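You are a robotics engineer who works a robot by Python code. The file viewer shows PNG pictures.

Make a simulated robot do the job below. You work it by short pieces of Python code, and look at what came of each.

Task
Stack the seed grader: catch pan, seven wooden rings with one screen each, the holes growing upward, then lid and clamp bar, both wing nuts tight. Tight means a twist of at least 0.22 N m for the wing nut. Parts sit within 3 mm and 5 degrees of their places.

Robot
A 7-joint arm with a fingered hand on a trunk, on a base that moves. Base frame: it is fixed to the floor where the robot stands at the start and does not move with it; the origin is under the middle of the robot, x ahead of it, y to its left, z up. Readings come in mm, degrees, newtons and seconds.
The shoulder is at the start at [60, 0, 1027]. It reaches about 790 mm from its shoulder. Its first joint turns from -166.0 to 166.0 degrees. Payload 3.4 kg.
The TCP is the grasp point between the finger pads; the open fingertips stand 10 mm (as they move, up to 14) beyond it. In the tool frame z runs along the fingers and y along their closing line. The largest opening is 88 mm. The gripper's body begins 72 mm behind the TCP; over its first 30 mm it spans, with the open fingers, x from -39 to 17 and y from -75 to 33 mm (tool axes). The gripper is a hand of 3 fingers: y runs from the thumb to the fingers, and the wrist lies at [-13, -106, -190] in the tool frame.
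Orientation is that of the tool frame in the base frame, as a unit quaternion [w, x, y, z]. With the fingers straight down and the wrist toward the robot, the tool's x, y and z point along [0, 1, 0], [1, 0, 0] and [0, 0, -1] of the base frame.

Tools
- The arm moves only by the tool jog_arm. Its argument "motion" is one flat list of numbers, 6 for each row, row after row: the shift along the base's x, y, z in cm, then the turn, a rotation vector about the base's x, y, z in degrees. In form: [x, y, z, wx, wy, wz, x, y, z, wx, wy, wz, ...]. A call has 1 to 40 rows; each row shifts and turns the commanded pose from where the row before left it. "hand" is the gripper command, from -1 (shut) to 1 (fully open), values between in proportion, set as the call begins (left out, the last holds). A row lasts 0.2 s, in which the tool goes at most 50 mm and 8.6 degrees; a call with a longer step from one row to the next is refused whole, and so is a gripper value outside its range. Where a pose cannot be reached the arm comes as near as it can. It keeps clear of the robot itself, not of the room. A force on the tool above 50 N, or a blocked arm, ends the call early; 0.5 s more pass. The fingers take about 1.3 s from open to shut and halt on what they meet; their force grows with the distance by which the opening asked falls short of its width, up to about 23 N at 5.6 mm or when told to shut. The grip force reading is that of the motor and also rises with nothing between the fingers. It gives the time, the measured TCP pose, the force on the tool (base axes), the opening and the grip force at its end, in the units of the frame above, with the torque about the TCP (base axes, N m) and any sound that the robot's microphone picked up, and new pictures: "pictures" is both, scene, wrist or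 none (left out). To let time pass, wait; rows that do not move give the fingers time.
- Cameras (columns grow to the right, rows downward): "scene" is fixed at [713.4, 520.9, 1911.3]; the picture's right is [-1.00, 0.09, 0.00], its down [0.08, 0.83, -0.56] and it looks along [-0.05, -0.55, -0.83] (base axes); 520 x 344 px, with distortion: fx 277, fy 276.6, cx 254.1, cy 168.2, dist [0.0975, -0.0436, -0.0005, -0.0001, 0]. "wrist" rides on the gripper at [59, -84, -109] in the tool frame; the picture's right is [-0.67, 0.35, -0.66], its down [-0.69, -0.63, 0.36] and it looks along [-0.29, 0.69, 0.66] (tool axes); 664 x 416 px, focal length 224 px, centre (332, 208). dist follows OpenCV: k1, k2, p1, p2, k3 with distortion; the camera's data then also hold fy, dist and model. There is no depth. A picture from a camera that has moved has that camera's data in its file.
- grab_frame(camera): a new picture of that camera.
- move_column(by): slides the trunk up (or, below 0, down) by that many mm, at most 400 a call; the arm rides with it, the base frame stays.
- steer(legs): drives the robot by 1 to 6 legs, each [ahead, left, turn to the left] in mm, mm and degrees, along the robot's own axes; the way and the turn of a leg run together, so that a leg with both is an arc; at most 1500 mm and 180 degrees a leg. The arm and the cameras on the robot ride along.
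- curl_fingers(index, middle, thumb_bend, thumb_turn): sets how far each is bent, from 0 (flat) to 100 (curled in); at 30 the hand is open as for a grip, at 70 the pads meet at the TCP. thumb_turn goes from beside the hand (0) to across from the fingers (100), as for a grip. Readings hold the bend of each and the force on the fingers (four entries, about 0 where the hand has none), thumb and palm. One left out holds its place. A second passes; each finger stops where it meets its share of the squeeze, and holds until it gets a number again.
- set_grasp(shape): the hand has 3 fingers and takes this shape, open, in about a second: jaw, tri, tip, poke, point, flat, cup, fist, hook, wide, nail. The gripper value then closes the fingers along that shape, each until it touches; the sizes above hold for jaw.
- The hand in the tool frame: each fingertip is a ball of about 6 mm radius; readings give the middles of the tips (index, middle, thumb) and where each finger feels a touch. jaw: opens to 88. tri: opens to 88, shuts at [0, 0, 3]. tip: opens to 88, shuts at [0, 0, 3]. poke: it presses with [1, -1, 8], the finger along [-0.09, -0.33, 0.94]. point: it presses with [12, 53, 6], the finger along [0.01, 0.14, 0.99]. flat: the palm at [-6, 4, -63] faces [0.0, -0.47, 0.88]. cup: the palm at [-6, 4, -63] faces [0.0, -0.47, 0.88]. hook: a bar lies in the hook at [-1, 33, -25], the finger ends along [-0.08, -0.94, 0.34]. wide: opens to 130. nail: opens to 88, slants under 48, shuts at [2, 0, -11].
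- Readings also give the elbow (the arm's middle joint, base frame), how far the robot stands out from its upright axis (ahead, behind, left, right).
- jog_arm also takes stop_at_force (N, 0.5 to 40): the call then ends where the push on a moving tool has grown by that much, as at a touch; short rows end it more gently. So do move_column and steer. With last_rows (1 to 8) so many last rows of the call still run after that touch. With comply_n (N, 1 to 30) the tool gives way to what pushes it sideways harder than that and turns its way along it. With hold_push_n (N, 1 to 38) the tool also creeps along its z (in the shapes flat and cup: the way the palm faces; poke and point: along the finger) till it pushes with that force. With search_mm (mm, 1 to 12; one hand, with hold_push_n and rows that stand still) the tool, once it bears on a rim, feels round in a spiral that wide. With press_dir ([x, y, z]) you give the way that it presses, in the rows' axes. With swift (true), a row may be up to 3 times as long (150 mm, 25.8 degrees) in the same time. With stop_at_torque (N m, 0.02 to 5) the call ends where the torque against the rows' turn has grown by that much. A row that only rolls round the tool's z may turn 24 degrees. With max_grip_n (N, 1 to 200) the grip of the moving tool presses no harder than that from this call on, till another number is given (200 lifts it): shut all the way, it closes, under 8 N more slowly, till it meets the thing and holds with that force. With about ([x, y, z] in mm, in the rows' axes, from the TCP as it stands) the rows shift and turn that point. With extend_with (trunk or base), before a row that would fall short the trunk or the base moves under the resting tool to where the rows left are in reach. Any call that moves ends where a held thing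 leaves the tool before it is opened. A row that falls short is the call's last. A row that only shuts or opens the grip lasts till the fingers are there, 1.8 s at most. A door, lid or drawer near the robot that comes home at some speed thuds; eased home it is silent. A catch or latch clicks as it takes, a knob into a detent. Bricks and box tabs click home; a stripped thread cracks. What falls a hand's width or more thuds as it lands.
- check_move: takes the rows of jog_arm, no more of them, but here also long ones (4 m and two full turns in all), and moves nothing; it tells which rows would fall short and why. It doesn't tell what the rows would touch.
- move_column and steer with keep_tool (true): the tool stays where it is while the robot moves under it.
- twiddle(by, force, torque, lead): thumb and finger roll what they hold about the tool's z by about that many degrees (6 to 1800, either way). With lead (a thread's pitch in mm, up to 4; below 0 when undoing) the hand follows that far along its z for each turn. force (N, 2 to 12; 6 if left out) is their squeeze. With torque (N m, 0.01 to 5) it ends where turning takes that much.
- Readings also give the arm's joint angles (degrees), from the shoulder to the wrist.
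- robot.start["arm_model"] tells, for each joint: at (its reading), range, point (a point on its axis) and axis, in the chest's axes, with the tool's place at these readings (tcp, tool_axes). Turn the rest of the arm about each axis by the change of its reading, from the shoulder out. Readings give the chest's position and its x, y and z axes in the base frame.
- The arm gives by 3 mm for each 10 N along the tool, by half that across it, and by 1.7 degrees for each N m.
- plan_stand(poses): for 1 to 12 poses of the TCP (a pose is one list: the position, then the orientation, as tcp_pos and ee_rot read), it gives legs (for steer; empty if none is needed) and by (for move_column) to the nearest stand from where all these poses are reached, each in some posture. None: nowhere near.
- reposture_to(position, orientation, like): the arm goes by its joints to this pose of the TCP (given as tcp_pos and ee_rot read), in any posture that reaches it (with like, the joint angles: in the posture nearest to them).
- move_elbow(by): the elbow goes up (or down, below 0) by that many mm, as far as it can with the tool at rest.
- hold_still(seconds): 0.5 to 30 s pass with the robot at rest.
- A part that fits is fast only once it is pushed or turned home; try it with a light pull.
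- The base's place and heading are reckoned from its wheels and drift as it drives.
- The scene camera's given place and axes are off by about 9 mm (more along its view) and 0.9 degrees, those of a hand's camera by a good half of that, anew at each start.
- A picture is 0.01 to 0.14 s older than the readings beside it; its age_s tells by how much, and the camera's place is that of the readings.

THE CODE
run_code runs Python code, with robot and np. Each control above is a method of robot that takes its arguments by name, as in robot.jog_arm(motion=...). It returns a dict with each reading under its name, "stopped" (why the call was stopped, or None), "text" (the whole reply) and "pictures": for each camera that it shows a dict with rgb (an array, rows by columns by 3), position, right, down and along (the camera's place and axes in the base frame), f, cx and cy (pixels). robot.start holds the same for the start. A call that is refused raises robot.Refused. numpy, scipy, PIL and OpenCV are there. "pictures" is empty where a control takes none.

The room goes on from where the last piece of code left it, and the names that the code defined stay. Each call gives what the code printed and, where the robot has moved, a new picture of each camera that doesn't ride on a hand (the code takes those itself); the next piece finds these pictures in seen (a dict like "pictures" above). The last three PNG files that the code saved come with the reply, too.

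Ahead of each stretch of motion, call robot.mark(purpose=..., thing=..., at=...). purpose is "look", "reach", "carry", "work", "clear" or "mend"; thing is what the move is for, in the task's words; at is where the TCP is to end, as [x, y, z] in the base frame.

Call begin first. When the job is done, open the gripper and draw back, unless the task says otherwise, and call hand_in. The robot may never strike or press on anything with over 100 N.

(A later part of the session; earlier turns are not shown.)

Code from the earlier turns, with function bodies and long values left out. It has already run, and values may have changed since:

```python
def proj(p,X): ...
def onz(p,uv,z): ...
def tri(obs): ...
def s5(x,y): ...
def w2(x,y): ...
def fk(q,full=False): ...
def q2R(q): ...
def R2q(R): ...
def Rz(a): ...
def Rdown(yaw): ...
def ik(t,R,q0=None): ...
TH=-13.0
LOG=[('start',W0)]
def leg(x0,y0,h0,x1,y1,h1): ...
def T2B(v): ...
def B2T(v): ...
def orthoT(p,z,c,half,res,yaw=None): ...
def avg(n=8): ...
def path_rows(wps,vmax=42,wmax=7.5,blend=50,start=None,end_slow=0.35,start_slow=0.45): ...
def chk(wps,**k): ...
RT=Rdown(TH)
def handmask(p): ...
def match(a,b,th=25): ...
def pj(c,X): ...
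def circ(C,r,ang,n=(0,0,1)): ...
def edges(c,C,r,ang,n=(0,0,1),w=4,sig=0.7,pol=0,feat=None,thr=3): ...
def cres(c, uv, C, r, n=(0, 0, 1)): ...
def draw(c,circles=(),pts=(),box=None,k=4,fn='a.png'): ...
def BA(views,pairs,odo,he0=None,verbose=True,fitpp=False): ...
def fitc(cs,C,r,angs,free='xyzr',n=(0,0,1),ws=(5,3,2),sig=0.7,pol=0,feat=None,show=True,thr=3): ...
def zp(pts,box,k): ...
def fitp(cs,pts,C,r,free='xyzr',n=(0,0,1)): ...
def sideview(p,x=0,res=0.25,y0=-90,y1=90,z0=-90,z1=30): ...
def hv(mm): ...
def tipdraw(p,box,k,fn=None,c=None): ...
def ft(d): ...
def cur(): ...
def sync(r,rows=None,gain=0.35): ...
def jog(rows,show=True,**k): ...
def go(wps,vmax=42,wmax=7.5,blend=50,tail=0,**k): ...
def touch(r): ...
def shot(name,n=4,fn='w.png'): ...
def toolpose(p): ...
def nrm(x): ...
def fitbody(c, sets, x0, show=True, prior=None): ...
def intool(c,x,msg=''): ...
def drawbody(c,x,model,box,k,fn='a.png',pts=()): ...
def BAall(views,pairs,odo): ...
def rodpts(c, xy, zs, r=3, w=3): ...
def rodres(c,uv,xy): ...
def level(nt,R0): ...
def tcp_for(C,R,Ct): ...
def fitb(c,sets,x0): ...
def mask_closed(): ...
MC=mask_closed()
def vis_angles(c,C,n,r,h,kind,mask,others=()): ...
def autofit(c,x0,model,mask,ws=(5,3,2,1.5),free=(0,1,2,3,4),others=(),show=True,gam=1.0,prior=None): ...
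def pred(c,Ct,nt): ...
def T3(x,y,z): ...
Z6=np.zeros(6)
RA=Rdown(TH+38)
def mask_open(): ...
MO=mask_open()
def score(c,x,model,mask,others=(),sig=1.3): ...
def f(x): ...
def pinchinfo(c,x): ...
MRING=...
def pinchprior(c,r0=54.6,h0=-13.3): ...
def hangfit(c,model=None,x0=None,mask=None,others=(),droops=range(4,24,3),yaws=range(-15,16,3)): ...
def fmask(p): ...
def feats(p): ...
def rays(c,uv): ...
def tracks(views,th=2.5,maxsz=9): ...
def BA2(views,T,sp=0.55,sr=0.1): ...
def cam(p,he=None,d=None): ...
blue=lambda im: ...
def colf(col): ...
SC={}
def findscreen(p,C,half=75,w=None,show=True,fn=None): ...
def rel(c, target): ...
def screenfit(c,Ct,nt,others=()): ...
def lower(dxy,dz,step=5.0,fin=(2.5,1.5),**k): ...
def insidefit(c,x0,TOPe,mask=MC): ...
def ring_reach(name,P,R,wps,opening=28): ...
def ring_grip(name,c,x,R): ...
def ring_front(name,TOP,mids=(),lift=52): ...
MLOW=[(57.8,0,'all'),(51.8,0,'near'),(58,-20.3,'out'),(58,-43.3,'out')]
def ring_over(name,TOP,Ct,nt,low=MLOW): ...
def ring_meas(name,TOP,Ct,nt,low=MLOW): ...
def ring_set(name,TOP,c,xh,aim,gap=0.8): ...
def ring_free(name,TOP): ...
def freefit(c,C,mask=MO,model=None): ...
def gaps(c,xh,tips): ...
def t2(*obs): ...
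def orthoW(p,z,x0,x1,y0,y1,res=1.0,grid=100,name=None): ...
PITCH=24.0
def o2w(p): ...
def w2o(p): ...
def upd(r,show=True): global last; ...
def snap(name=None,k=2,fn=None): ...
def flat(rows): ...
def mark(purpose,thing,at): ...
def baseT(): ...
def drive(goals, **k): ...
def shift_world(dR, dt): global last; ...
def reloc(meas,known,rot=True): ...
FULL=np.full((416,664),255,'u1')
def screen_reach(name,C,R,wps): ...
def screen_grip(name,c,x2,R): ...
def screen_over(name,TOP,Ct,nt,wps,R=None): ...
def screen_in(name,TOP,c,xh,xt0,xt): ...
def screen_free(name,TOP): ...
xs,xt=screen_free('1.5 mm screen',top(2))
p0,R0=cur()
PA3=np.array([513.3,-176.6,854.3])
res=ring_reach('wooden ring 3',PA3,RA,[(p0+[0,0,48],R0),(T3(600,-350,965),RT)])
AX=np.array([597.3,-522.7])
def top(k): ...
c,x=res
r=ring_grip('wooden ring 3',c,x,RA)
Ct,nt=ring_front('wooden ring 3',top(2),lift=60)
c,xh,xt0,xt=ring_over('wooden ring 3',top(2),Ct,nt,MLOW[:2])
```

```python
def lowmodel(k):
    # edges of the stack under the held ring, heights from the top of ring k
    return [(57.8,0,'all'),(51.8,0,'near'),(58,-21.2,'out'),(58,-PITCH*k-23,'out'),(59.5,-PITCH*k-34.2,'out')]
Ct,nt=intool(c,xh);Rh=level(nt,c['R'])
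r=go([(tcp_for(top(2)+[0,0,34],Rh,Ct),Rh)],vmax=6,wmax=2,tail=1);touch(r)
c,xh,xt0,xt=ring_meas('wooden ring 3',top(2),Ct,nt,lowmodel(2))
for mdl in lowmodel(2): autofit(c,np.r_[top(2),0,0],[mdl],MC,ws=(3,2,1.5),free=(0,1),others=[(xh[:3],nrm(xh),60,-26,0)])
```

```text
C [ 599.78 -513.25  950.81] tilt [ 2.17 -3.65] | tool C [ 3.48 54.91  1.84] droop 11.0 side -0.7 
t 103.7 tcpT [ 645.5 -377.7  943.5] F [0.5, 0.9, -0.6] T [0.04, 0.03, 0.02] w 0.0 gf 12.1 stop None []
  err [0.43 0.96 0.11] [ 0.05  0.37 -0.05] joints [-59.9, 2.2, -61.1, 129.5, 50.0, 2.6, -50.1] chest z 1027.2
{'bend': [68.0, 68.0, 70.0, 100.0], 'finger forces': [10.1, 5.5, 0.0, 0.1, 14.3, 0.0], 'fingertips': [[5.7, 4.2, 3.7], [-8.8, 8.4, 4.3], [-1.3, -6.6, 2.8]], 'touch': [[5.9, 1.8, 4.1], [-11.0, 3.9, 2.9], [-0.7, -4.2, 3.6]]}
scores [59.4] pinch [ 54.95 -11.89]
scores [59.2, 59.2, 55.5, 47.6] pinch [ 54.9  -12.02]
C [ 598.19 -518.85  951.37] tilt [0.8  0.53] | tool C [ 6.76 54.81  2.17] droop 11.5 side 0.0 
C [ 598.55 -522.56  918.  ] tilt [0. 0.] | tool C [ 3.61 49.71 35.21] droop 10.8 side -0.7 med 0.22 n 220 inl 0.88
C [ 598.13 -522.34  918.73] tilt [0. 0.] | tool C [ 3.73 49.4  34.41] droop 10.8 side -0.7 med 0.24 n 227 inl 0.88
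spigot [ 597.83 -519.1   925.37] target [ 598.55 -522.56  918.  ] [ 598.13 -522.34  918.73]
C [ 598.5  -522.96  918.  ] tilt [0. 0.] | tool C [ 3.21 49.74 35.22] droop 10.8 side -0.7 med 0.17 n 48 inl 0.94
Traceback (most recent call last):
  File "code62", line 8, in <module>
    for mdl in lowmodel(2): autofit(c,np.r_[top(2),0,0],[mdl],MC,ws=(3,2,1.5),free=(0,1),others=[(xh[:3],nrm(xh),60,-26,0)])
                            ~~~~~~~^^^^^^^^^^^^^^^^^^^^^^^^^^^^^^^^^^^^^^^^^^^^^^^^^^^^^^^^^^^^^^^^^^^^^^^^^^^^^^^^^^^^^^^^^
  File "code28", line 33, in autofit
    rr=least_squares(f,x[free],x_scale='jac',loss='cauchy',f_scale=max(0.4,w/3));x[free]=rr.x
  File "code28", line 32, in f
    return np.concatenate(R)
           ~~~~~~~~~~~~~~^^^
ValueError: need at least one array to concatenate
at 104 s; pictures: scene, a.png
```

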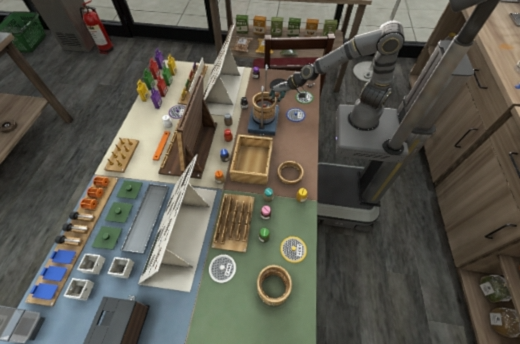

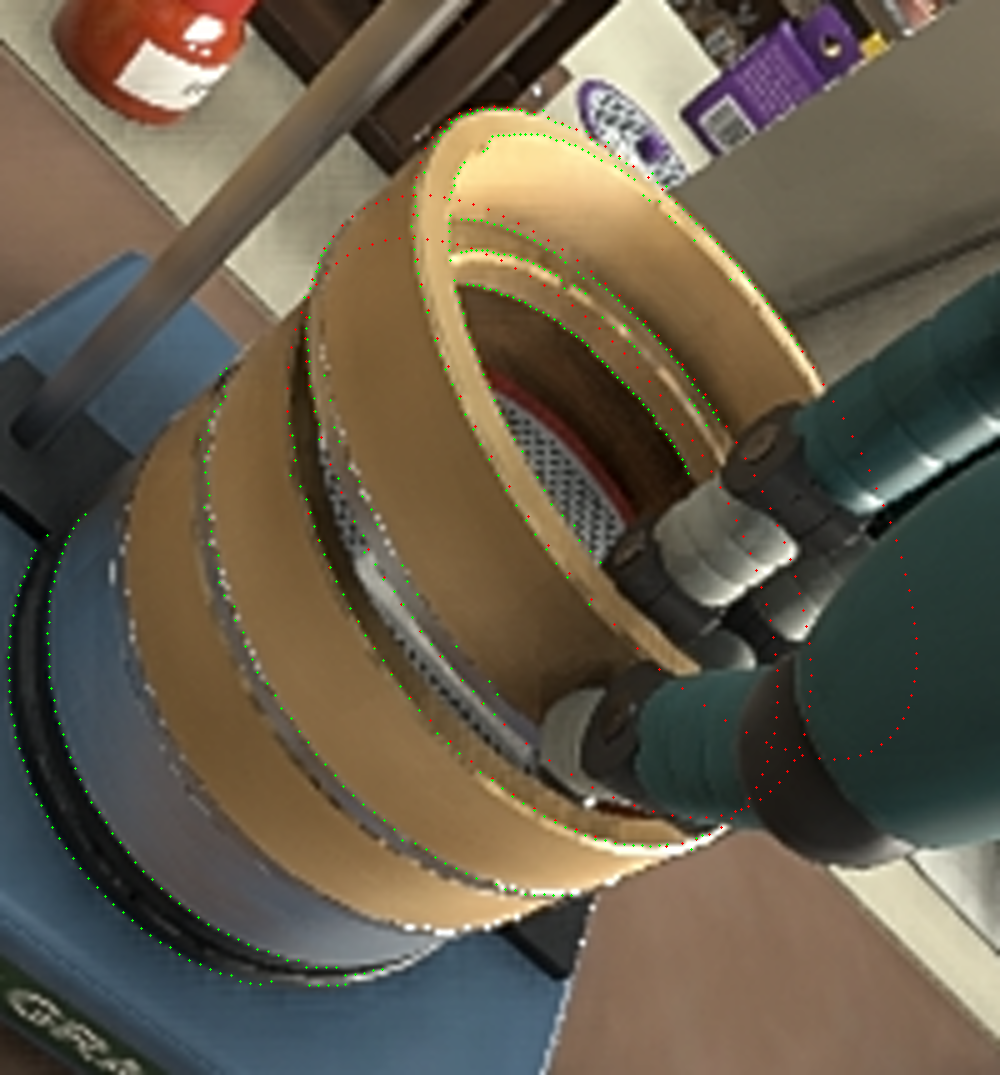

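```python
def ring_set(name,TOP,c,xh,aim,gap=1.0,bias=(-0.4,0)):
    Ct,nt=intool(c,xh);sp=xh[:3]-26*nrm(xh)
    d=np.array(aim)[:2]+T2B(bias)-sp[:2];dz=xh[2]-(TOP[2]+PITCH+gap);print('shift',B2T(d),dz)
    rows=[np.r_[d/10*0.7,-0.08,0,0,0],np.r_[d/10*0.3,-0.17,0,0,0]];rest=dz-2.5;n=int(np.ceil(rest/3.0))
    rows+=[np.r_[0,0,-rest/n/10,0,0,0]]*n
    r=jog(rows,stop_at_force=4);touch(r)
    W=shot(name+'_set',fn=None);c=cam(W)
    xh,E=hangfit(c,droops=range(-4,22,2));intool(c,xh);n=nrm(xh)
    xt,E2=autofit(c,np.r_[TOP,0,0],lowmodel(round((TOP[2]-870)/PITCH))[2:],MC,ws=(3,2,1.5),free=(0,1),show=False)
    print('spigot - axis (table frame)',B2T(xh[:3]-26*n-xt[:3]),'gaps far,left,near,right',[round(float((xh[:3]-24*n+58*(lambda d:(d-n*(d@n)))(Rz(TH+a)@[1,0,0.]))[2]-TOP[2]),1) for a in(0,90,180,270)])
    drawbody(c,xh,[m[:2] for m in MRING[:1]+MRING[6:7]],(210,105,410,320),5,'a.png',E)
    return c,xh
c,xh=ring_set('wooden ring 3',top(2),c,xh,[598.4,-522.6],bias=(-0.4,-0.6))
```

```text
C [ 598.19 -518.85  951.37] tilt [0.8  0.53] | tool C [ 6.76 54.81  2.17] droop 11.5 side 0.0 
shift [ 0.95 -3.88] 8.367042090351788
t 105.1 tcpT [ 645.6 -384.1  935.6] F [0.0, 0.2, -0.9] T [-0.02, 0.03, -0.01] w 0.0 gf 12.2 stop None []
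{'bend': [66.0, 68.0, 70.0, 100.0], 'finger forces': [8.9, 4.6, 0.0, 0.0, 13.2, 0.0], 'fingertips': [[5.2, 4.6, 4.6], [-7.9, 7.0, 4.1], [0.1, -7.1, 3.3]], 'touch': [[5.2, 2.3, 2.9], [-10.1, 4.0, 3.7], [-0.7, -3.7, 3.8]]}
scores [59.0, 58.9, 58.6, 55.9] pinch [ 54.79 -11.71]
C [ 597.38 -523.22  943.47] tilt [0.54 0.36] | tool C [ 7.34 54.53  1.91] droop 11.1 side -0.3 
spigot - axis (table frame) [-1.43 -1.17 -0.53] gaps far,left,near,right [1.0, 1.0, 1.9, 2.0]
at 105 s; pictures: scene, a.png
```

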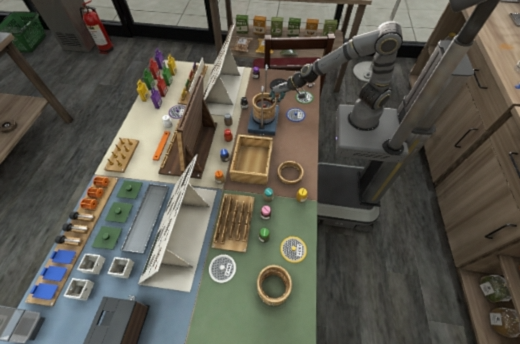

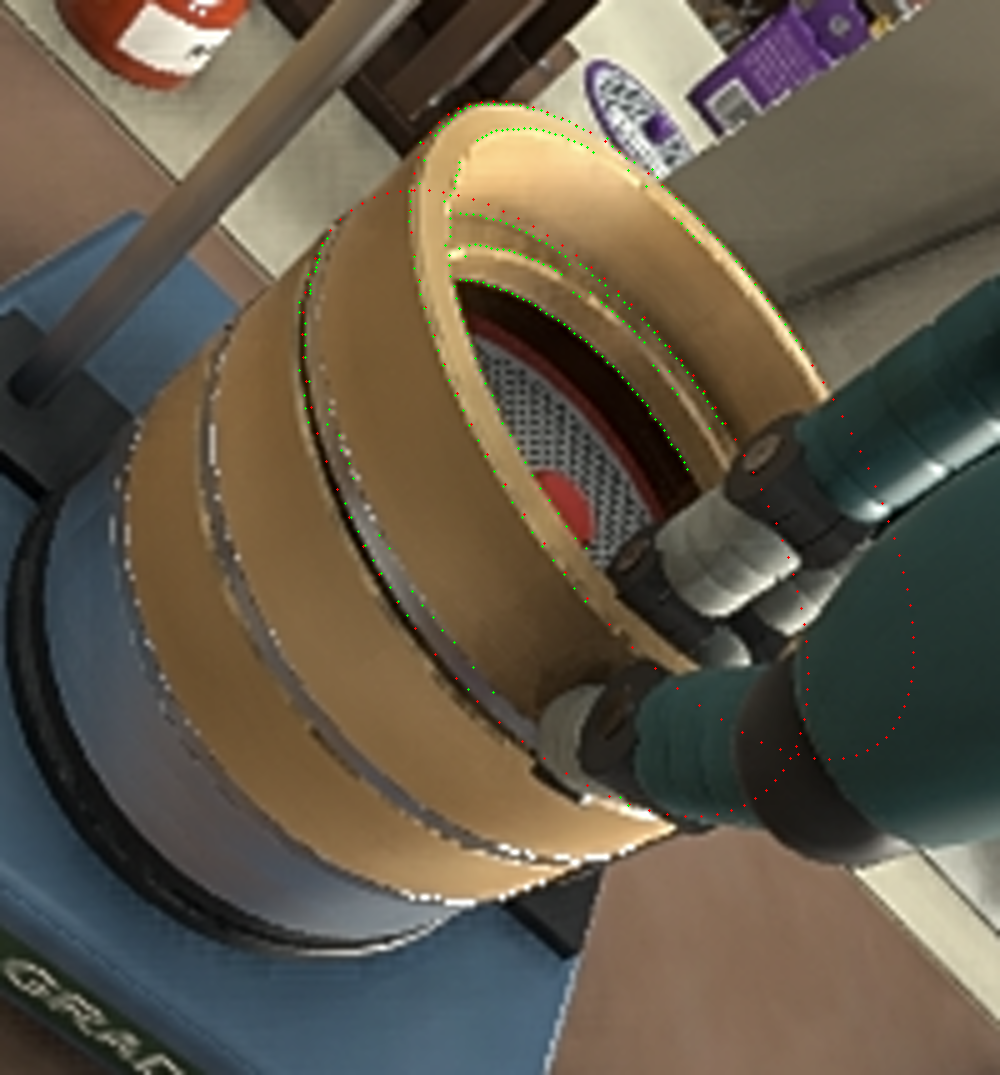

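```python
def ring_free(name,TOP):
    mark('clear',name,cur()[0])
    r=jog([Z6],hand=hv(28))
    W=shot(name+'_free',fn=None);c=cam(W)
    xh,E=freefit(c,TOP+[0,0,PITCH])
    xt,E2=autofit(c,np.r_[TOP,0,0],lowmodel(round((TOP[2]-870)/PITCH))[2:],MO,ws=(3,2,1.5),free=(0,1),show=False)
    print('upper - axis',B2T(xh[:3]-xt[:3]),'tilt',np.degrees(xh[3:]))
    n=nrm(xh);draw(c,[(xh[:3]+h*n,r_,n) for r_,h,_ in MRING[:1]],E[:1],(210,105,410,320),5,'a.png');return c,xh
c,xh=ring_free('wooden ring 3',top(2))
assert np.degrees(np.linalg.norm(xh[3:]))<1.3
p0,R0=cur()
mark('clear','wooden ring 3',T3(600,-260,985))
r=go([(p0+[0,0,38],R0),(T3(590,-330,995),RT),(T3(600,-215,975),Rdown(TH+15))],blend=25,hand=hv(34))
mark('reach','2 mm screen',SC['white']+[0,0,10])
r=drive([(150,105,0)])
W=shot('S3')
_=orthoW(W,801,400,1000,50,700,0.6,100,'b.png')
```

```text
t 106.5 tcpT [ 645.6 -384.1  936. ] F [-0.4, 0.9, -0.8] T [-0.01, 0.01, -0.03] w 29.2 gf 0.1 stop None []
[58.4, 58.4, 58.2, 58.2]
C [ 597.6  -523.32  941.09] tilt [-0.71 -0.2 ] | tool C [ 7.64 54.44  4.57] droop 10.0 side -1.2 
upper - axis [-0.57 -0.55 23.09] tilt [-0.71 -0.2 ]
t 110.6 tcpT [ 599.6 -217.3  975.9] F [0.4, -1.2, -0.2] T [0.01, -0.04, -0.04] w 34.7 gf 0.0 stop None []
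  err [-0.93 -2.13  0.9 ] [-0.25  0.4  -0.22] joints [-12.5, -0.7, 11.5, 119.7, -12.6, 25.2, 18.7] chest z 1027.2
t 113.5 tcpT [603.3 272.3 976. ] F [0.7, -0.5, -0.1] T [0.03, 0.02, -0.01] w 34.7 gf 0.0 stop None []
legs [[-1.5, 487.5, 0.3]] base [149.35 107.15  -0.1 ] out [505.0, 276.0, 273.0, 280.0]
at 114 s; pictures: scene, a.png, w.png, b.png
```

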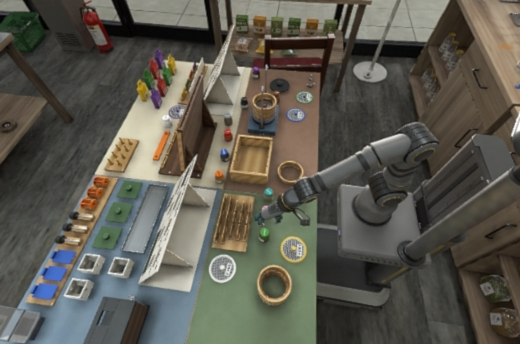

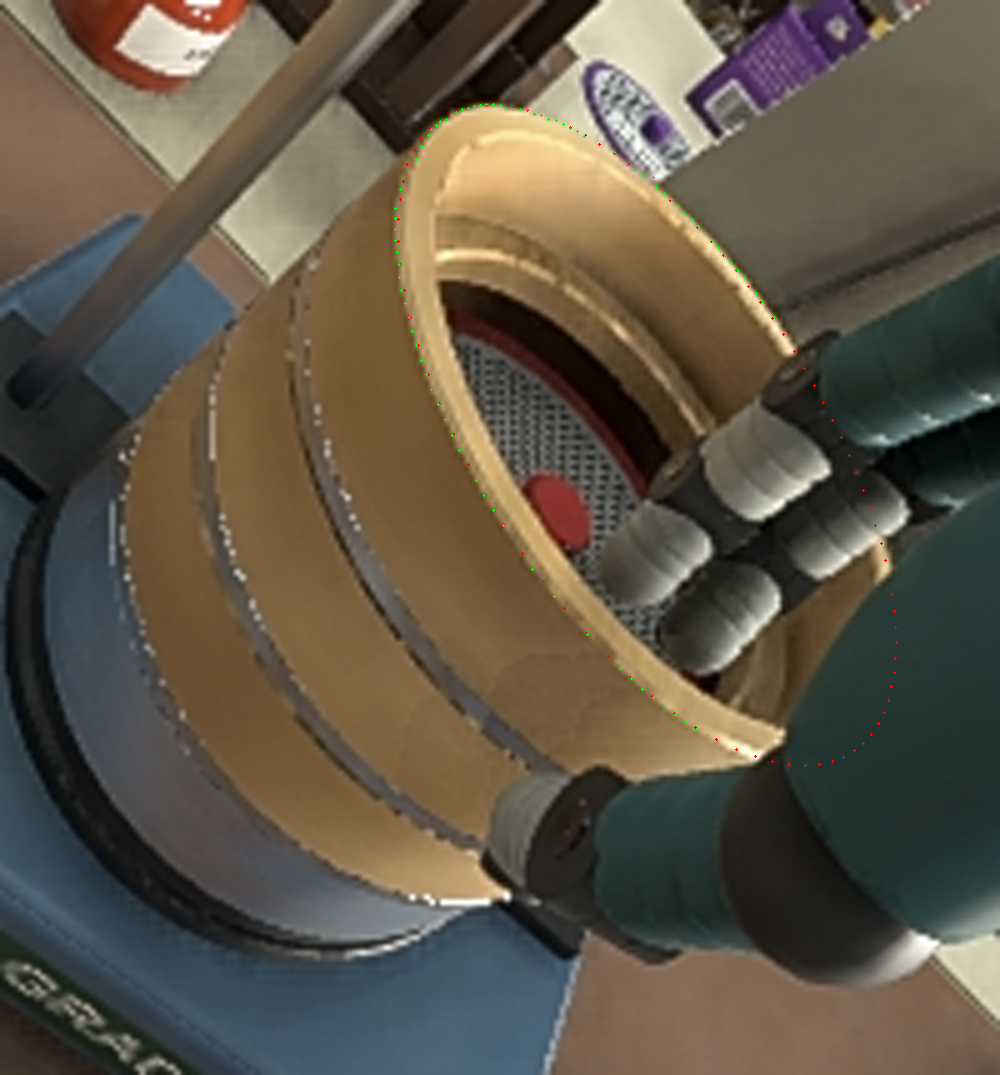

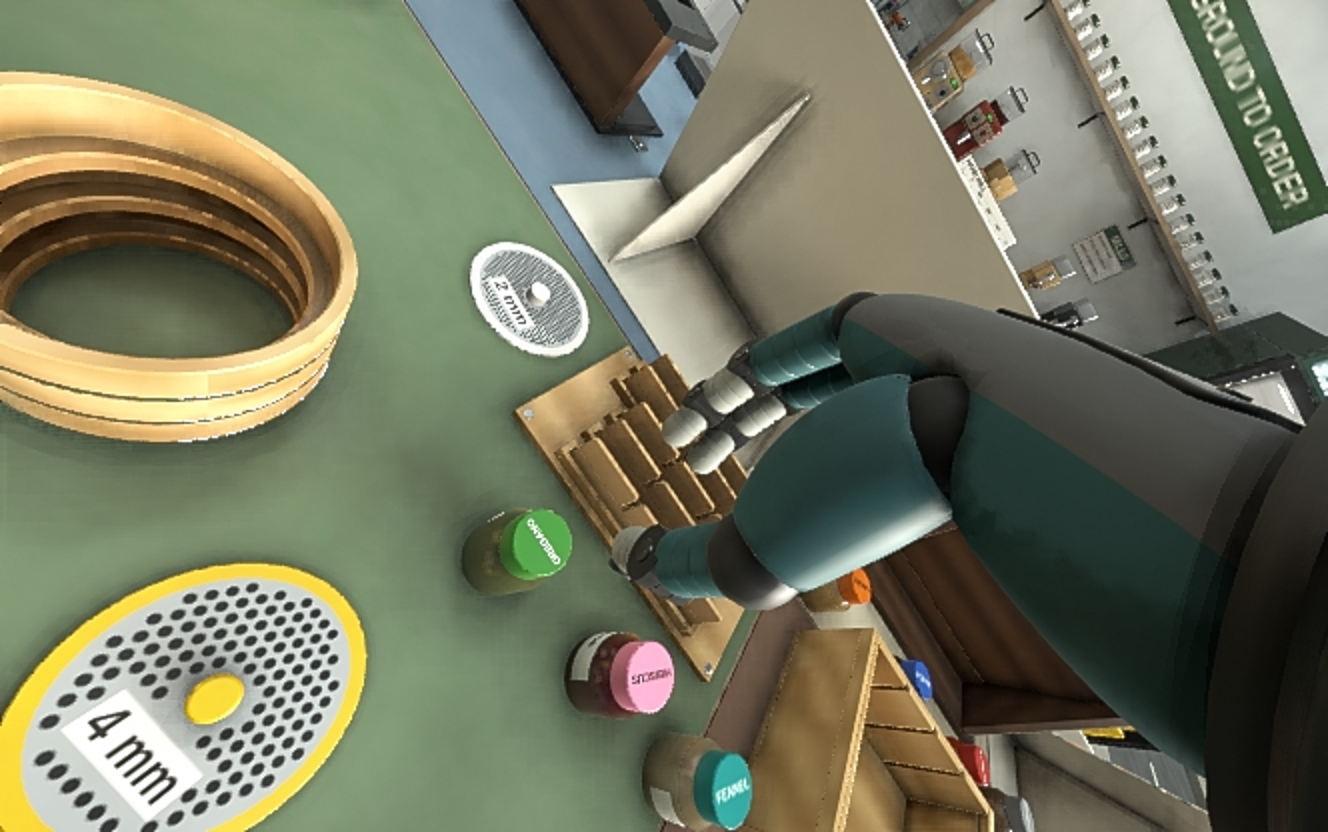

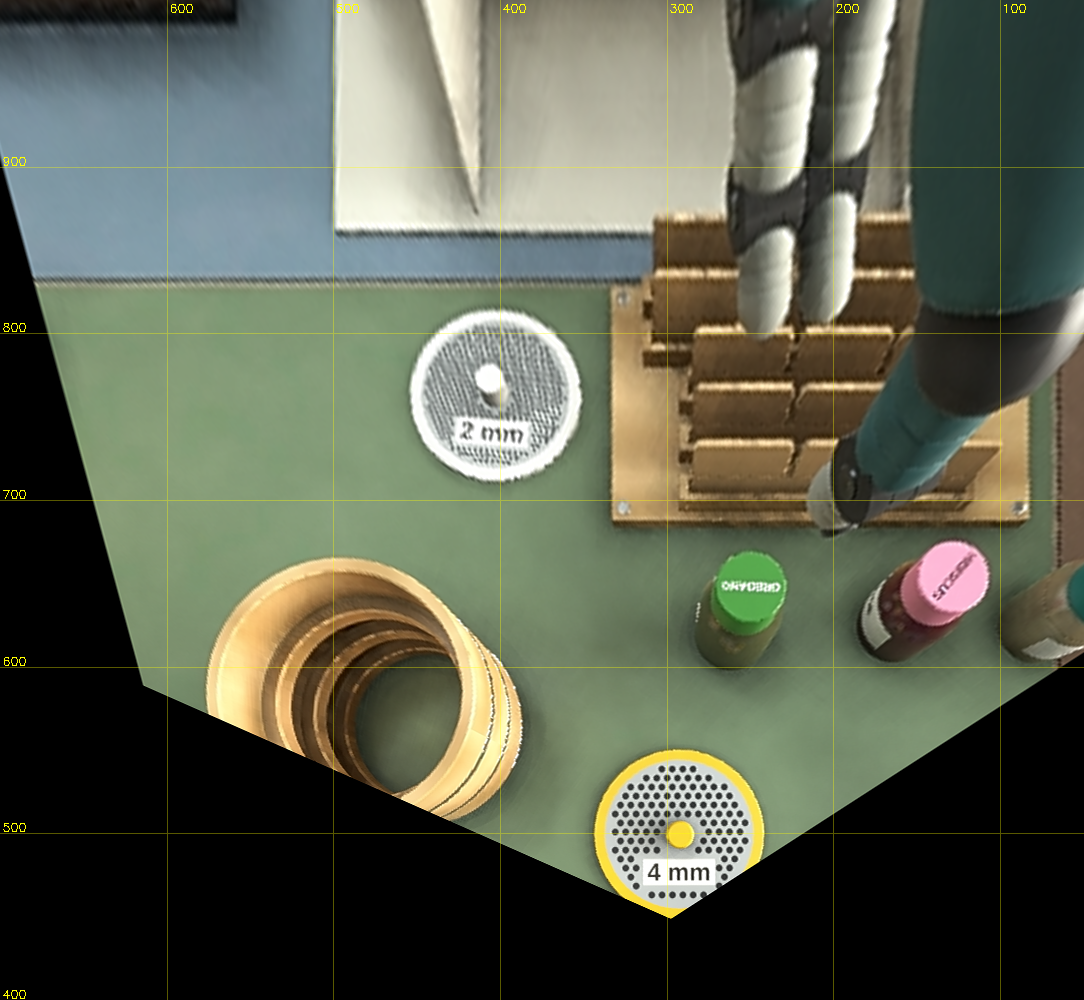

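```python
V=dict(LOG)
SC['yellow']=findscreen(V['teal_hover'],SC['yellow'])
m={k:findscreen(W,SC[k]) for k in('yellow','white')}
reloc([m['yellow']],[SC['yellow']],rot=False)
c=cam(W);SC['white']=findscreen(W,SC['white'])
C=onz(c,w2(130,220),878);print(B2T(C))
best=max(((score(c,np.r_[C[0]+dx,C[1]+dy,878,0,0],MRING[:5],FULL),dx,dy) for dx in range(-30,31,3) for dy in range(-30,31,3)))
xB,E=autofit(c,np.r_[C[0]+best[1],C[1]+best[2],878,0,0],MRING[:5],FULL,ws=(4,2,1.5),free=(0,1));PB=xB[:3].copy();print('pile B',B2T(PB))
drawbody(c,xB,[(57.8,0),(52,-21)],(0,20,200,230),4,'b.png',E)
RW=Rdown(TH+27)
res=screen_reach('2 mm screen',SC['white'],RW,[(T3(735,388,925),RW)])
```

```text
C [548.43 172.59 803.2 ] tilt [0. 0.] | tool C [121.25  21.49  51.92] droop -0.0 side 0.2 med 0.50 n 283 inl 0.80
C [553.18 173.15 803.2 ] tilt [0. 0.] | tool C [ 46.57 -93.01 173.59] droop -0.4 side -0.1 med 0.28 n 264 inl 0.88
C [831.83 220.62 803.2 ] tilt [0. 0.] | tool C [ 86.17 186.85 171.45] droop -0.4 side -0.1 med 0.35 n 332 inl 0.91
reloc [-4.76 -0.56] turn 0.00 res [[0.0, 0.0]]
C [827.07 220.07 803.2 ] tilt [0. 0.] | tool C [ 86.17 186.85 171.45] droop -0.4 side -0.1 med 0.35 n 332 inl 0.91
[552.63 443.23 878.  ]
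C [644.32 304.65 878.  ] tilt [0. 0.] | tool C [175.69   6.02  97.75] droop -0.4 side -0.1 med 0.45 n 360 inl 0.75
pile B [559.28 441.79 878.  ]
9 rows: every row is in reach
fingertips at the last pose, as now bent (base frame): [[853.0, 232.0, 810.0], [856.0, 218.0, 810.0], [808.0, 216.0, 811.0]]
t 116.4 tcpT [757.1 402.7 854.4] F [0.7, 1.1, 0.9] T [0.0, -0.01, 0.02] w 34.7 gf 0.1 stop None []
  err [0.79 0.34 1.5 ] [ 0.    0.   -0.19] joints [-20.5, 53.5, 12.8, 64.6, -19.8, 26.4, 12.4] chest z 1027.4
C [825.7  219.84 803.83] tilt [0. 0.] | tool C [-1.65 -2.6  49.41] droop -0.0 side 0.1 med 0.13 n 299 inl 0.96
at 116 s; pictures: scene, b.png, a.png
```

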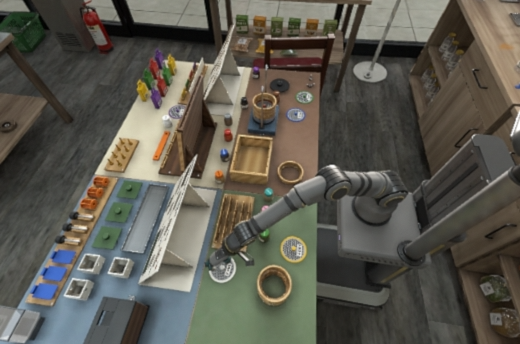

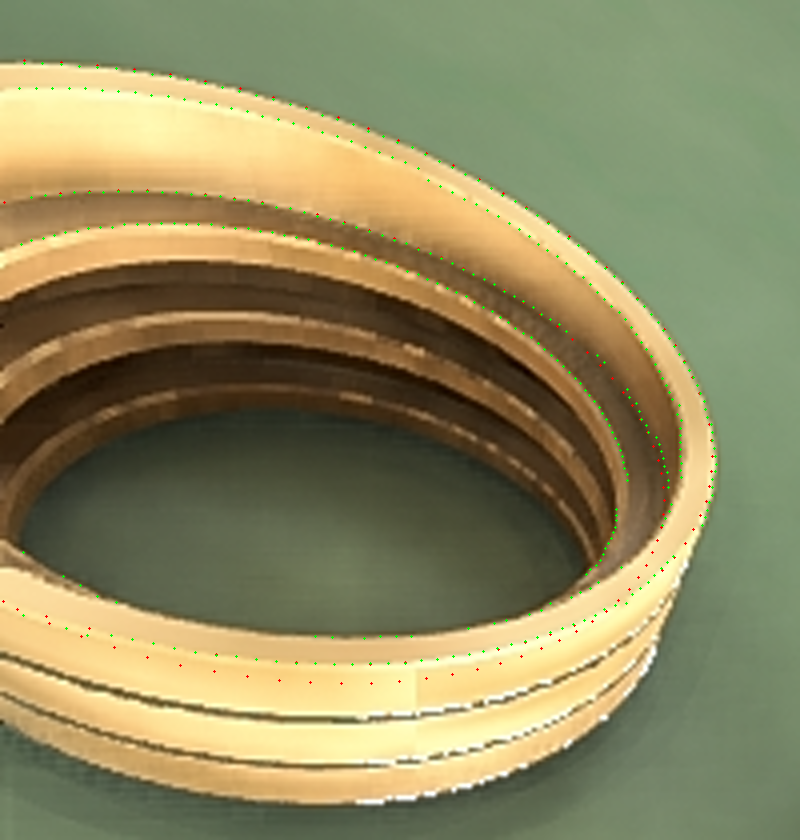

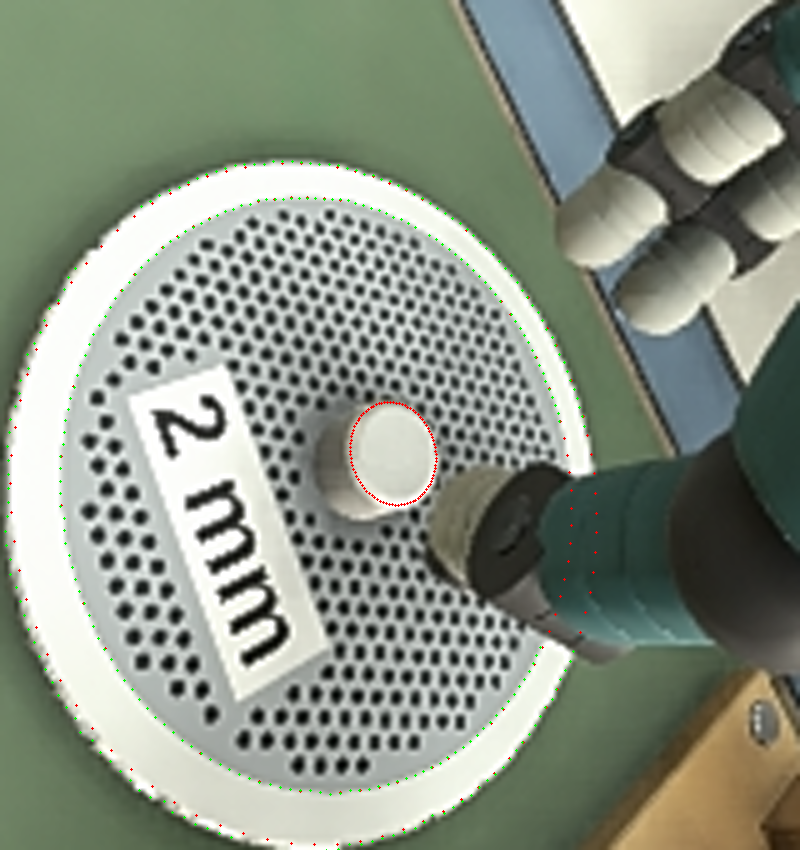

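```python
c,x2=res
Ct,nt=screen_grip('2 mm screen',c,x2,RW)
p0,R0=cur()
mark('carry','2 mm screen',top(3)+[0,0,-7])
r=go([(p0+[0,0,115],R0),(T3(590,-20,985),RT)],vmax=40,blend=60);touch(r)
r=drive([(150,-150,0)]);touch(r)
W=shot('S1b');c=cam(W)
xh,E=screenfit(c,Ct,nt);Ct,nt=intool(c,xh)
draw(c,[(top(3),58),(np.r_[PA3[:2],830.3],58),(SC['blue'],50)],fn='a.png',k=2);
```

```text
t 117.9 tcpT [754.6 401.4 812.5] F [-0.1, 0.0, -0.3] T [-0.02, 0.02, -0.02] w 34.7 gf 0.0 stop None []
  err [-0.45  0.04 -1.21] [ 0.    0.   -0.19] joints [-21.4, 57.0, 10.9, 66.2, -20.4, 21.2, 13.8] chest z 1027.4
t 119.9 tcpT [754.8 401.4 812.8] F [0.4, -0.3, 1.4] T [0.01, 0.0, 0.0] w 8.0 gf 7.5 stop None []
{'bend': [67.0, 69.0, 63.0, 100.0], 'finger forces': [5.8, 1.9, 0.0, 0.0, 7.4, 0.1], 'fingertips': [[6.0, 8.7, 3.9], [-9.8, 7.0, 3.3], [1.0, -13.8, 1.9]], 'touch': [[5.1, 5.1, 5.6], [-7.1, 4.8, 2.8], [0.1, -9.2, 1.8]]}
C [824.41 220.23 803.82] tilt [ 0.35 -0.39] | tool C [-0.69 -1.59  9.5 ] droop 0.3 side -0.4 med 0.17 n 255 inl 0.94
C [824.41 220.23 803.82] tilt [ 0.35 -0.39] | tool C [-0.69 -1.59  9.5 ] droop 0.3 side -0.4 
t 123.7 tcpT [586.  -19.8 984.5] F [-0.5, -0.5, -0.9] T [-0.01, -0.03, 0.02] w 7.3 gf 5.3 stop None []
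  err [-3.91  1.07 -0.5 ] [0.   0.   0.25] joints [33.0, -4.1, 6.5, 121.8, 31.6, 32.2, -49.5] chest z 1026.5
{'bend': [67.0, 68.0, 64.0, 100.0], 'finger forces': [4.6, 3.0, 0.0, 0.1, 5.6, 0.1], 'fingertips': [[4.9, 7.6, 3.8], [-9.5, 7.7, 4.2], [1.0, -13.4, 2.7]], 'touch': [[4.2, 4.9, 5.0], [-6.4, 5.0, 2.7], [-0.5, -9.3, 2.9]]}
t 125.6 tcpT [ 591.2 -273.2  984.8] F [0.4, 0.1, -0.3] T [-0.01, 0.05, 0.0] w 7.3 gf 5.2 stop None []
legs [[5.3, -255.3, 0.1]] base [ 153.99 -154.15    0.1 ] out [481.0, 277.0, 261.0, 278.0]
{'bend': [67.0, 68.0, 64.0, 100.0], 'finger forces': [4.6, 2.9, 0.0, 0.0, 5.5, 0.1], 'fingertips': [[4.9, 7.6, 3.8], [-9.5, 7.7, 4.2], [1.0, -13.4, 2.7]], 'touch': [[3.2, 4.7, 4.2], [-6.0, 4.9, 3.8], [-0.4, -9.2, 2.5]]}
C [ 512.89 -399.19  975.28] tilt [ 1.36 -0.82] | tool C [-0.96 -1.77  9.79] droop 1.5 side -0.6 med 0.20 n 255 inl 0.94
C [ 512.89 -399.19  975.28] tilt [ 1.36 -0.82] | tool C [-0.96 -1.77  9.79] droop 1.5 side -0.6
at 126 s; pictures: scene, b.png, w.png, a.png
```

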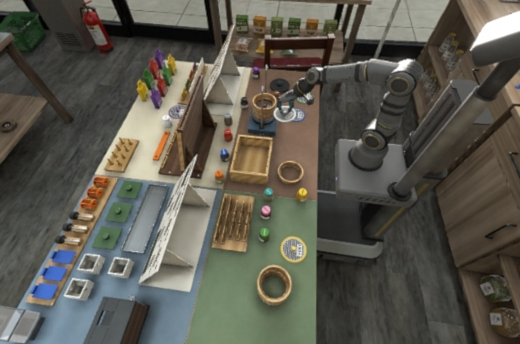

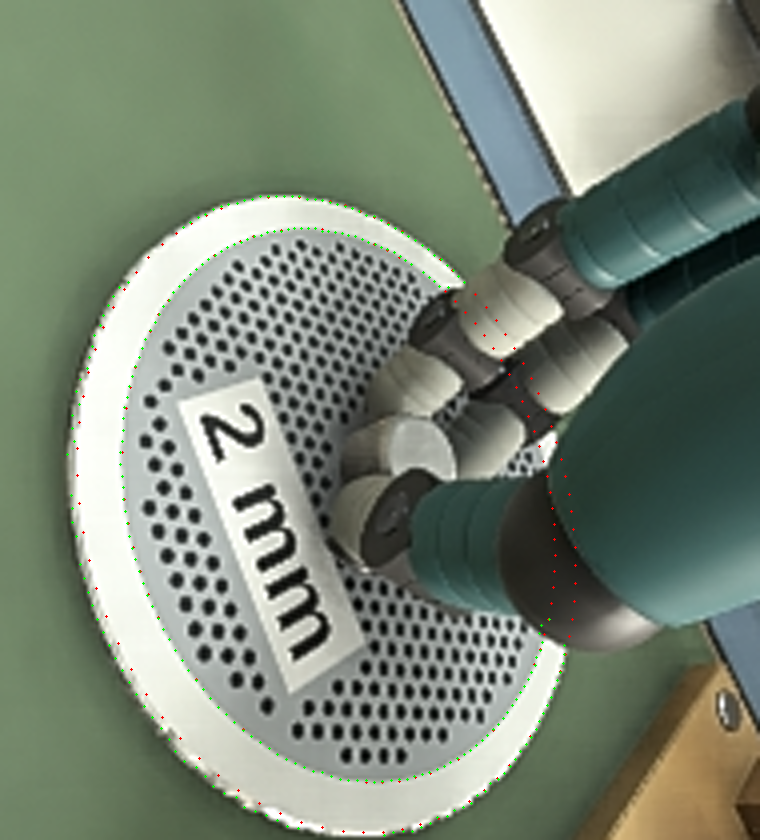

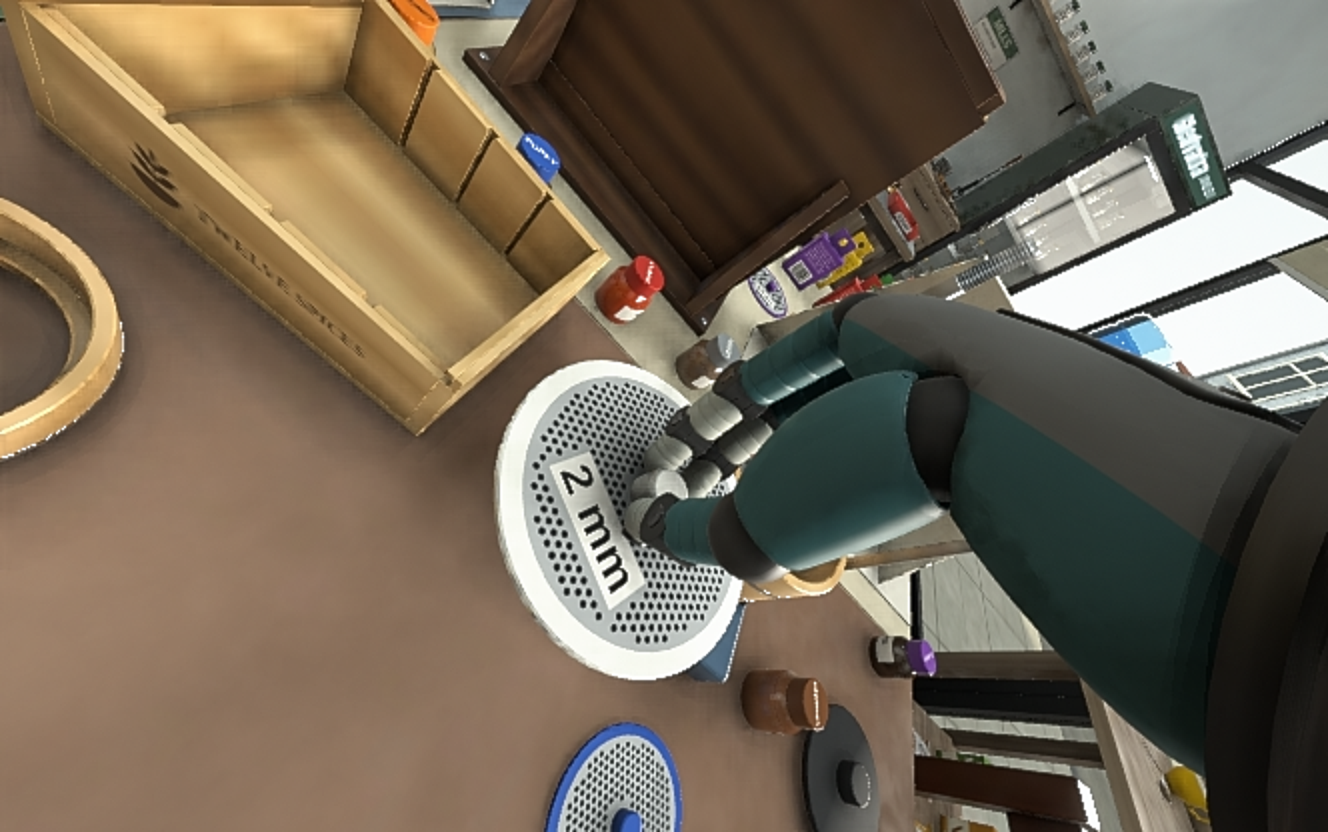

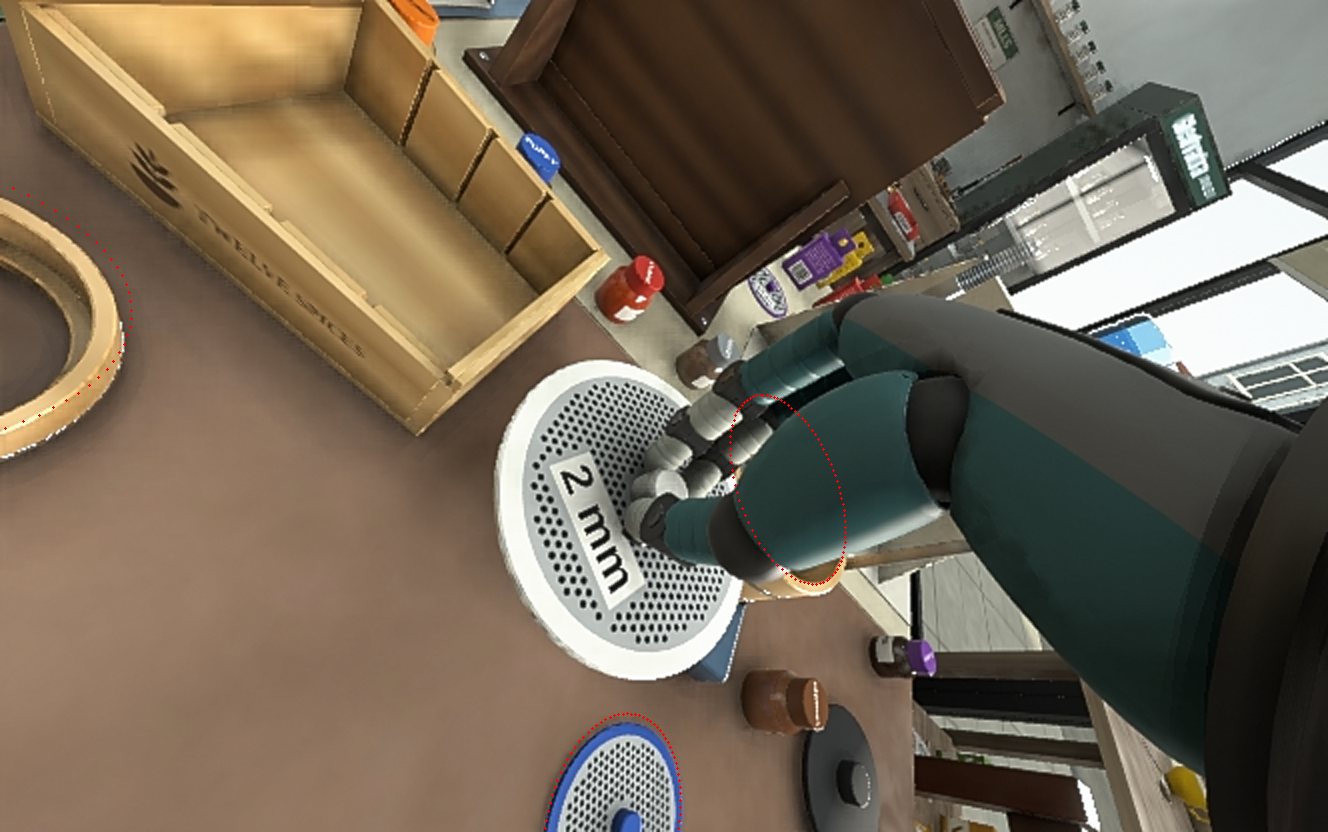

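```python
def findring(c,P,mask=FULL,model=None,rng=14):
    model=model or MRING[:5]
    best=max(((score(c,np.r_[P[0]+dx,P[1]+dy,P[2],0,0],model,mask,(),0.9),dx,dy) for dx in range(-rng,rng+1,2) for dy in range(-rng,rng+1,2)))
    x,E=autofit(c,np.r_[P[0]+best[1],P[1]+best[2],P[2],0,0],model,mask,ws=(2,1.5),free=(0,1));return x[:3]
PA4=np.array([513.0,-176.6,830.2])
mb=findscreen(W,SC['blue'],w=FULL);mr=findring(c,PA4)
reloc([mb,mr],[SC['blue'],PA4],rot=False)
Rw=level(nt,RT)
c,xh,xt0,xt=screen_over('2 mm screen',top(3),Ct,nt,[(T3(615,-372,982),Rw)],Rw)
```

```text
C [ 417.67 -554.66  803.2 ] tilt [0. 0.] | tool C [-173.07  -61.07  182.15] droop -0.0 side -0.1 med 0.09 n 176 inl 0.98
C [ 506.98 -176.46  830.2 ] tilt [0. 0.] | tool C [215.45 -55.69 154.53] droop -0.0 side -0.1 med 0.55 n 145 inl 0.73
reloc [5.51 1.13] turn 0.00 res [[0.51, -1.27], [-0.51, 1.27]]
7 rows: every row is in reach
fingertips at the last pose, as now bent (base frame): [[608.0, -520.0, 929.0], [605.0, -534.0, 929.0], [585.0, -519.0, 930.0]]
t 127.5 tcpT [ 702.6 -373.4  965.4] F [-0.6, -0.1, 0.2] T [0.01, 0.01, -0.01] w 8.1 gf 5.7 stop None []
  err [1.57 0.1  0.58] [-0.05 -0.03 -0.07] joints [32.3, 26.0, 0.4, 87.7, 32.5, 36.8, -53.7] chest z 1028.0
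{'bend': [68.0, 68.0, 64.0, 100.0], 'finger forces': [3.9, 2.5, 0.0, 0.0, 5.3, 0.0], 'fingertips': [[5.2, 8.1, 2.9], [-9.0, 8.0, 3.0], [0.1, -13.5, 2.7]], 'touch': [[2.9, 4.5, 2.9], [-7.0, 4.7, 3.0], [-1.3, -9.3, 2.8]]}
C [ 597.99 -522.85  954.99] tilt [-1.11 -0.27] | tool C [-1.41 -1.54  9.77] droop 0.5 side -1.1 med 0.17 n 253 inl 0.93
C [ 596.54 -524.16  942.  ] tilt [0. 0.] | tool C [-2.88 -3.   22.75] droop 1.5 side -0.6 med 0.17 n 144 inl 0.83
C [ 596.54 -524.19  941.93] tilt [0. 0.] | tool C [-2.91 -2.99 22.82] droop 1.5 side -0.6 med 0.18 n 144 inl 0.83
ring - screen [ -1.45  -1.3  -12.99] [ -1.44  -1.34 -13.06]
at 127 s; pictures: scene, a.png
```

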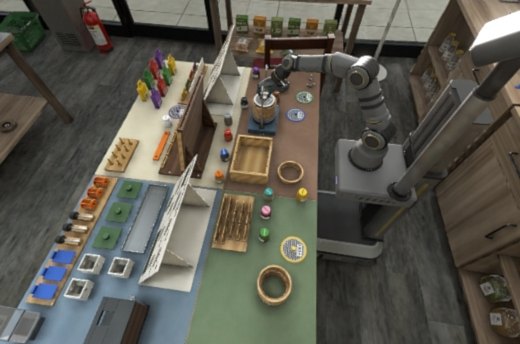

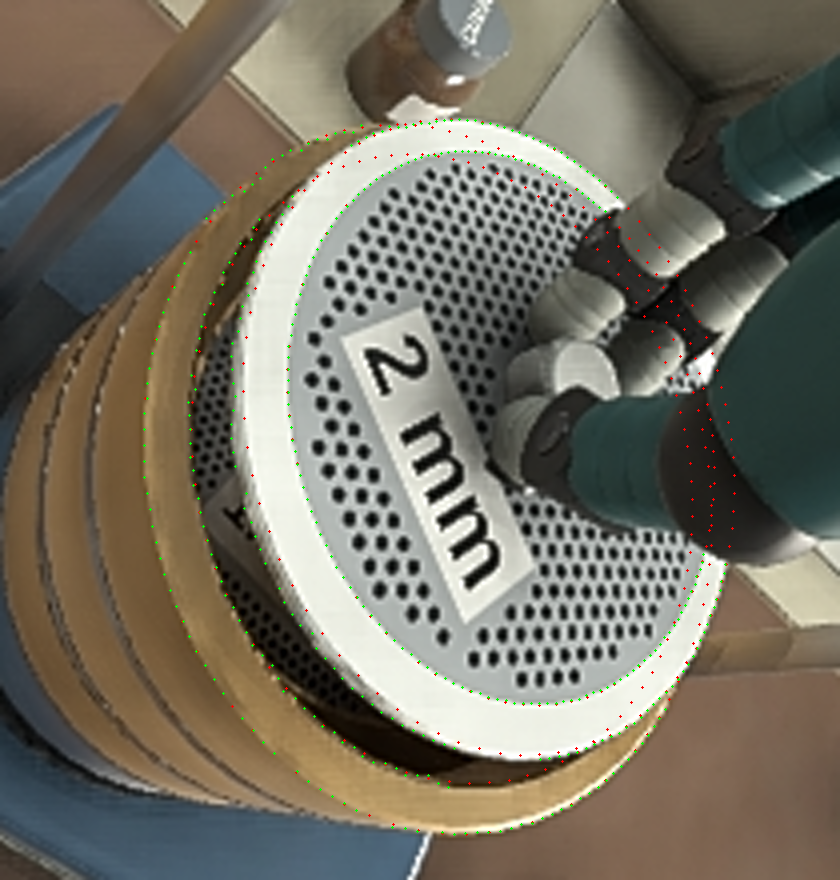

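```python
xs,xt=screen_in('2 mm screen',top(3),c,xh,xt0,xt)
assert np.degrees(np.linalg.norm(xs[3:]))<2 and xs[2]-xt[2]<-15.3
xs,xt=screen_free('2 mm screen',top(3))
assert np.degrees(np.linalg.norm(xs[3:]))<1.5
p0,R0=cur();RA4=Rdown(TH+60)
res=ring_reach('wooden ring 4',PA4,RA4,[(p0+[0,0,48],R0),(T3(600,-350,985),Rdown(TH+8))])
```

```text
C [ 597.99 -522.85  954.99] tilt [-1.11 -0.27] | tool C [-1.41 -1.54  9.77] droop 0.5 side -1.1 
[ -1.45  -1.32 -30.63]
t 130.1 tcpT [ 700.5 -374.4  934.2] F [0.5, 0.2, 1.1] T [0.03, 0.01, -0.02] w 8.0 gf 5.6 stop None []
{'bend': [68.0, 68.0, 64.0, 100.0], 'finger forces': [4.2, 2.9, 0.1, 0.0, 6.8, 0.1], 'fingertips': [[5.2, 8.1, 2.9], [-8.6, 7.7, 5.0], [1.8, -13.9, 2.7]], 'touch': [[4.0, 4.6, 2.9], [-5.5, 4.7, 4.8], [0.4, -11.1, 4.8]]}
C [ 597.4  -524.28  941.82] tilt [0. 0.] | tool C [-1.88 -0.43 -7.31] droop 1.5 side -0.6 med 0.39 n 296 inl 0.76
C [ 596.98 -523.79  924.44] tilt [-0.07 -0.21] | tool C [-1.33 -1.41 10.04] droop 1.5 side -0.8 med 0.10 n 153 inl 1.00
screen - ring [ -0.42   0.49 -17.38] tilt [-0.07 -0.21]
t 131.9 tcpT [ 700.2 -374.1  934.2] F [0.3, -0.5, 3.1] T [0.01, 0.09, 0.01] w 31.8 gf 0.1 stop None []
C [ 597.17 -524.34  941.79] tilt [0. 0.] | tool C [-2.31 -0.46 -7.34] droop 1.5 side -0.6 med 0.42 n 273 inl 0.80
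C [ 596.86 -523.52  924.62] tilt [-0.06 -0.17] | tool C [-1.41 -1.39  9.81] droop 1.5 side -0.7 med 0.10 n 132 inl 1.00
screen - ring [ -0.31   0.82 -17.17] tilt [-0.06 -0.17]
14 rows: every row is in reach
fingertips at the last pose, as now bent (base frame): [[483.0, -199.0, 817.0], [494.0, -209.0, 818.0], [456.0, -235.0, 818.0]]
t 135.1 tcpT [ 510.5 -101.4  865.8] F [0.2, 0.2, 0.5] T [-0.02, 0.01, 0.04] w 28.9 gf 0.1 stop None []
  err [ 0.55  1.85 -0.4 ] [-0.19 -0.17 -0.18] joints [27.3, 2.5, 15.8, 141.3, 60.1, 40.2, -120.5] chest z 1028.0
C [ 511.9  -175.63  830.2 ] tilt [0. 0.] | tool C [-0.84 54.43 35.64] droop -0.1 side -0.2 med 0.44 n 314 inl 0.70
C [ 511.77 -175.77  830.43] tilt [0. 0.] | tool C [-0.84 54.23 35.42] droop -0.1 side -0.2 med 0.42 n 313 inl 0.69
at 135 s; pictures: scene, b.png, a.png
```

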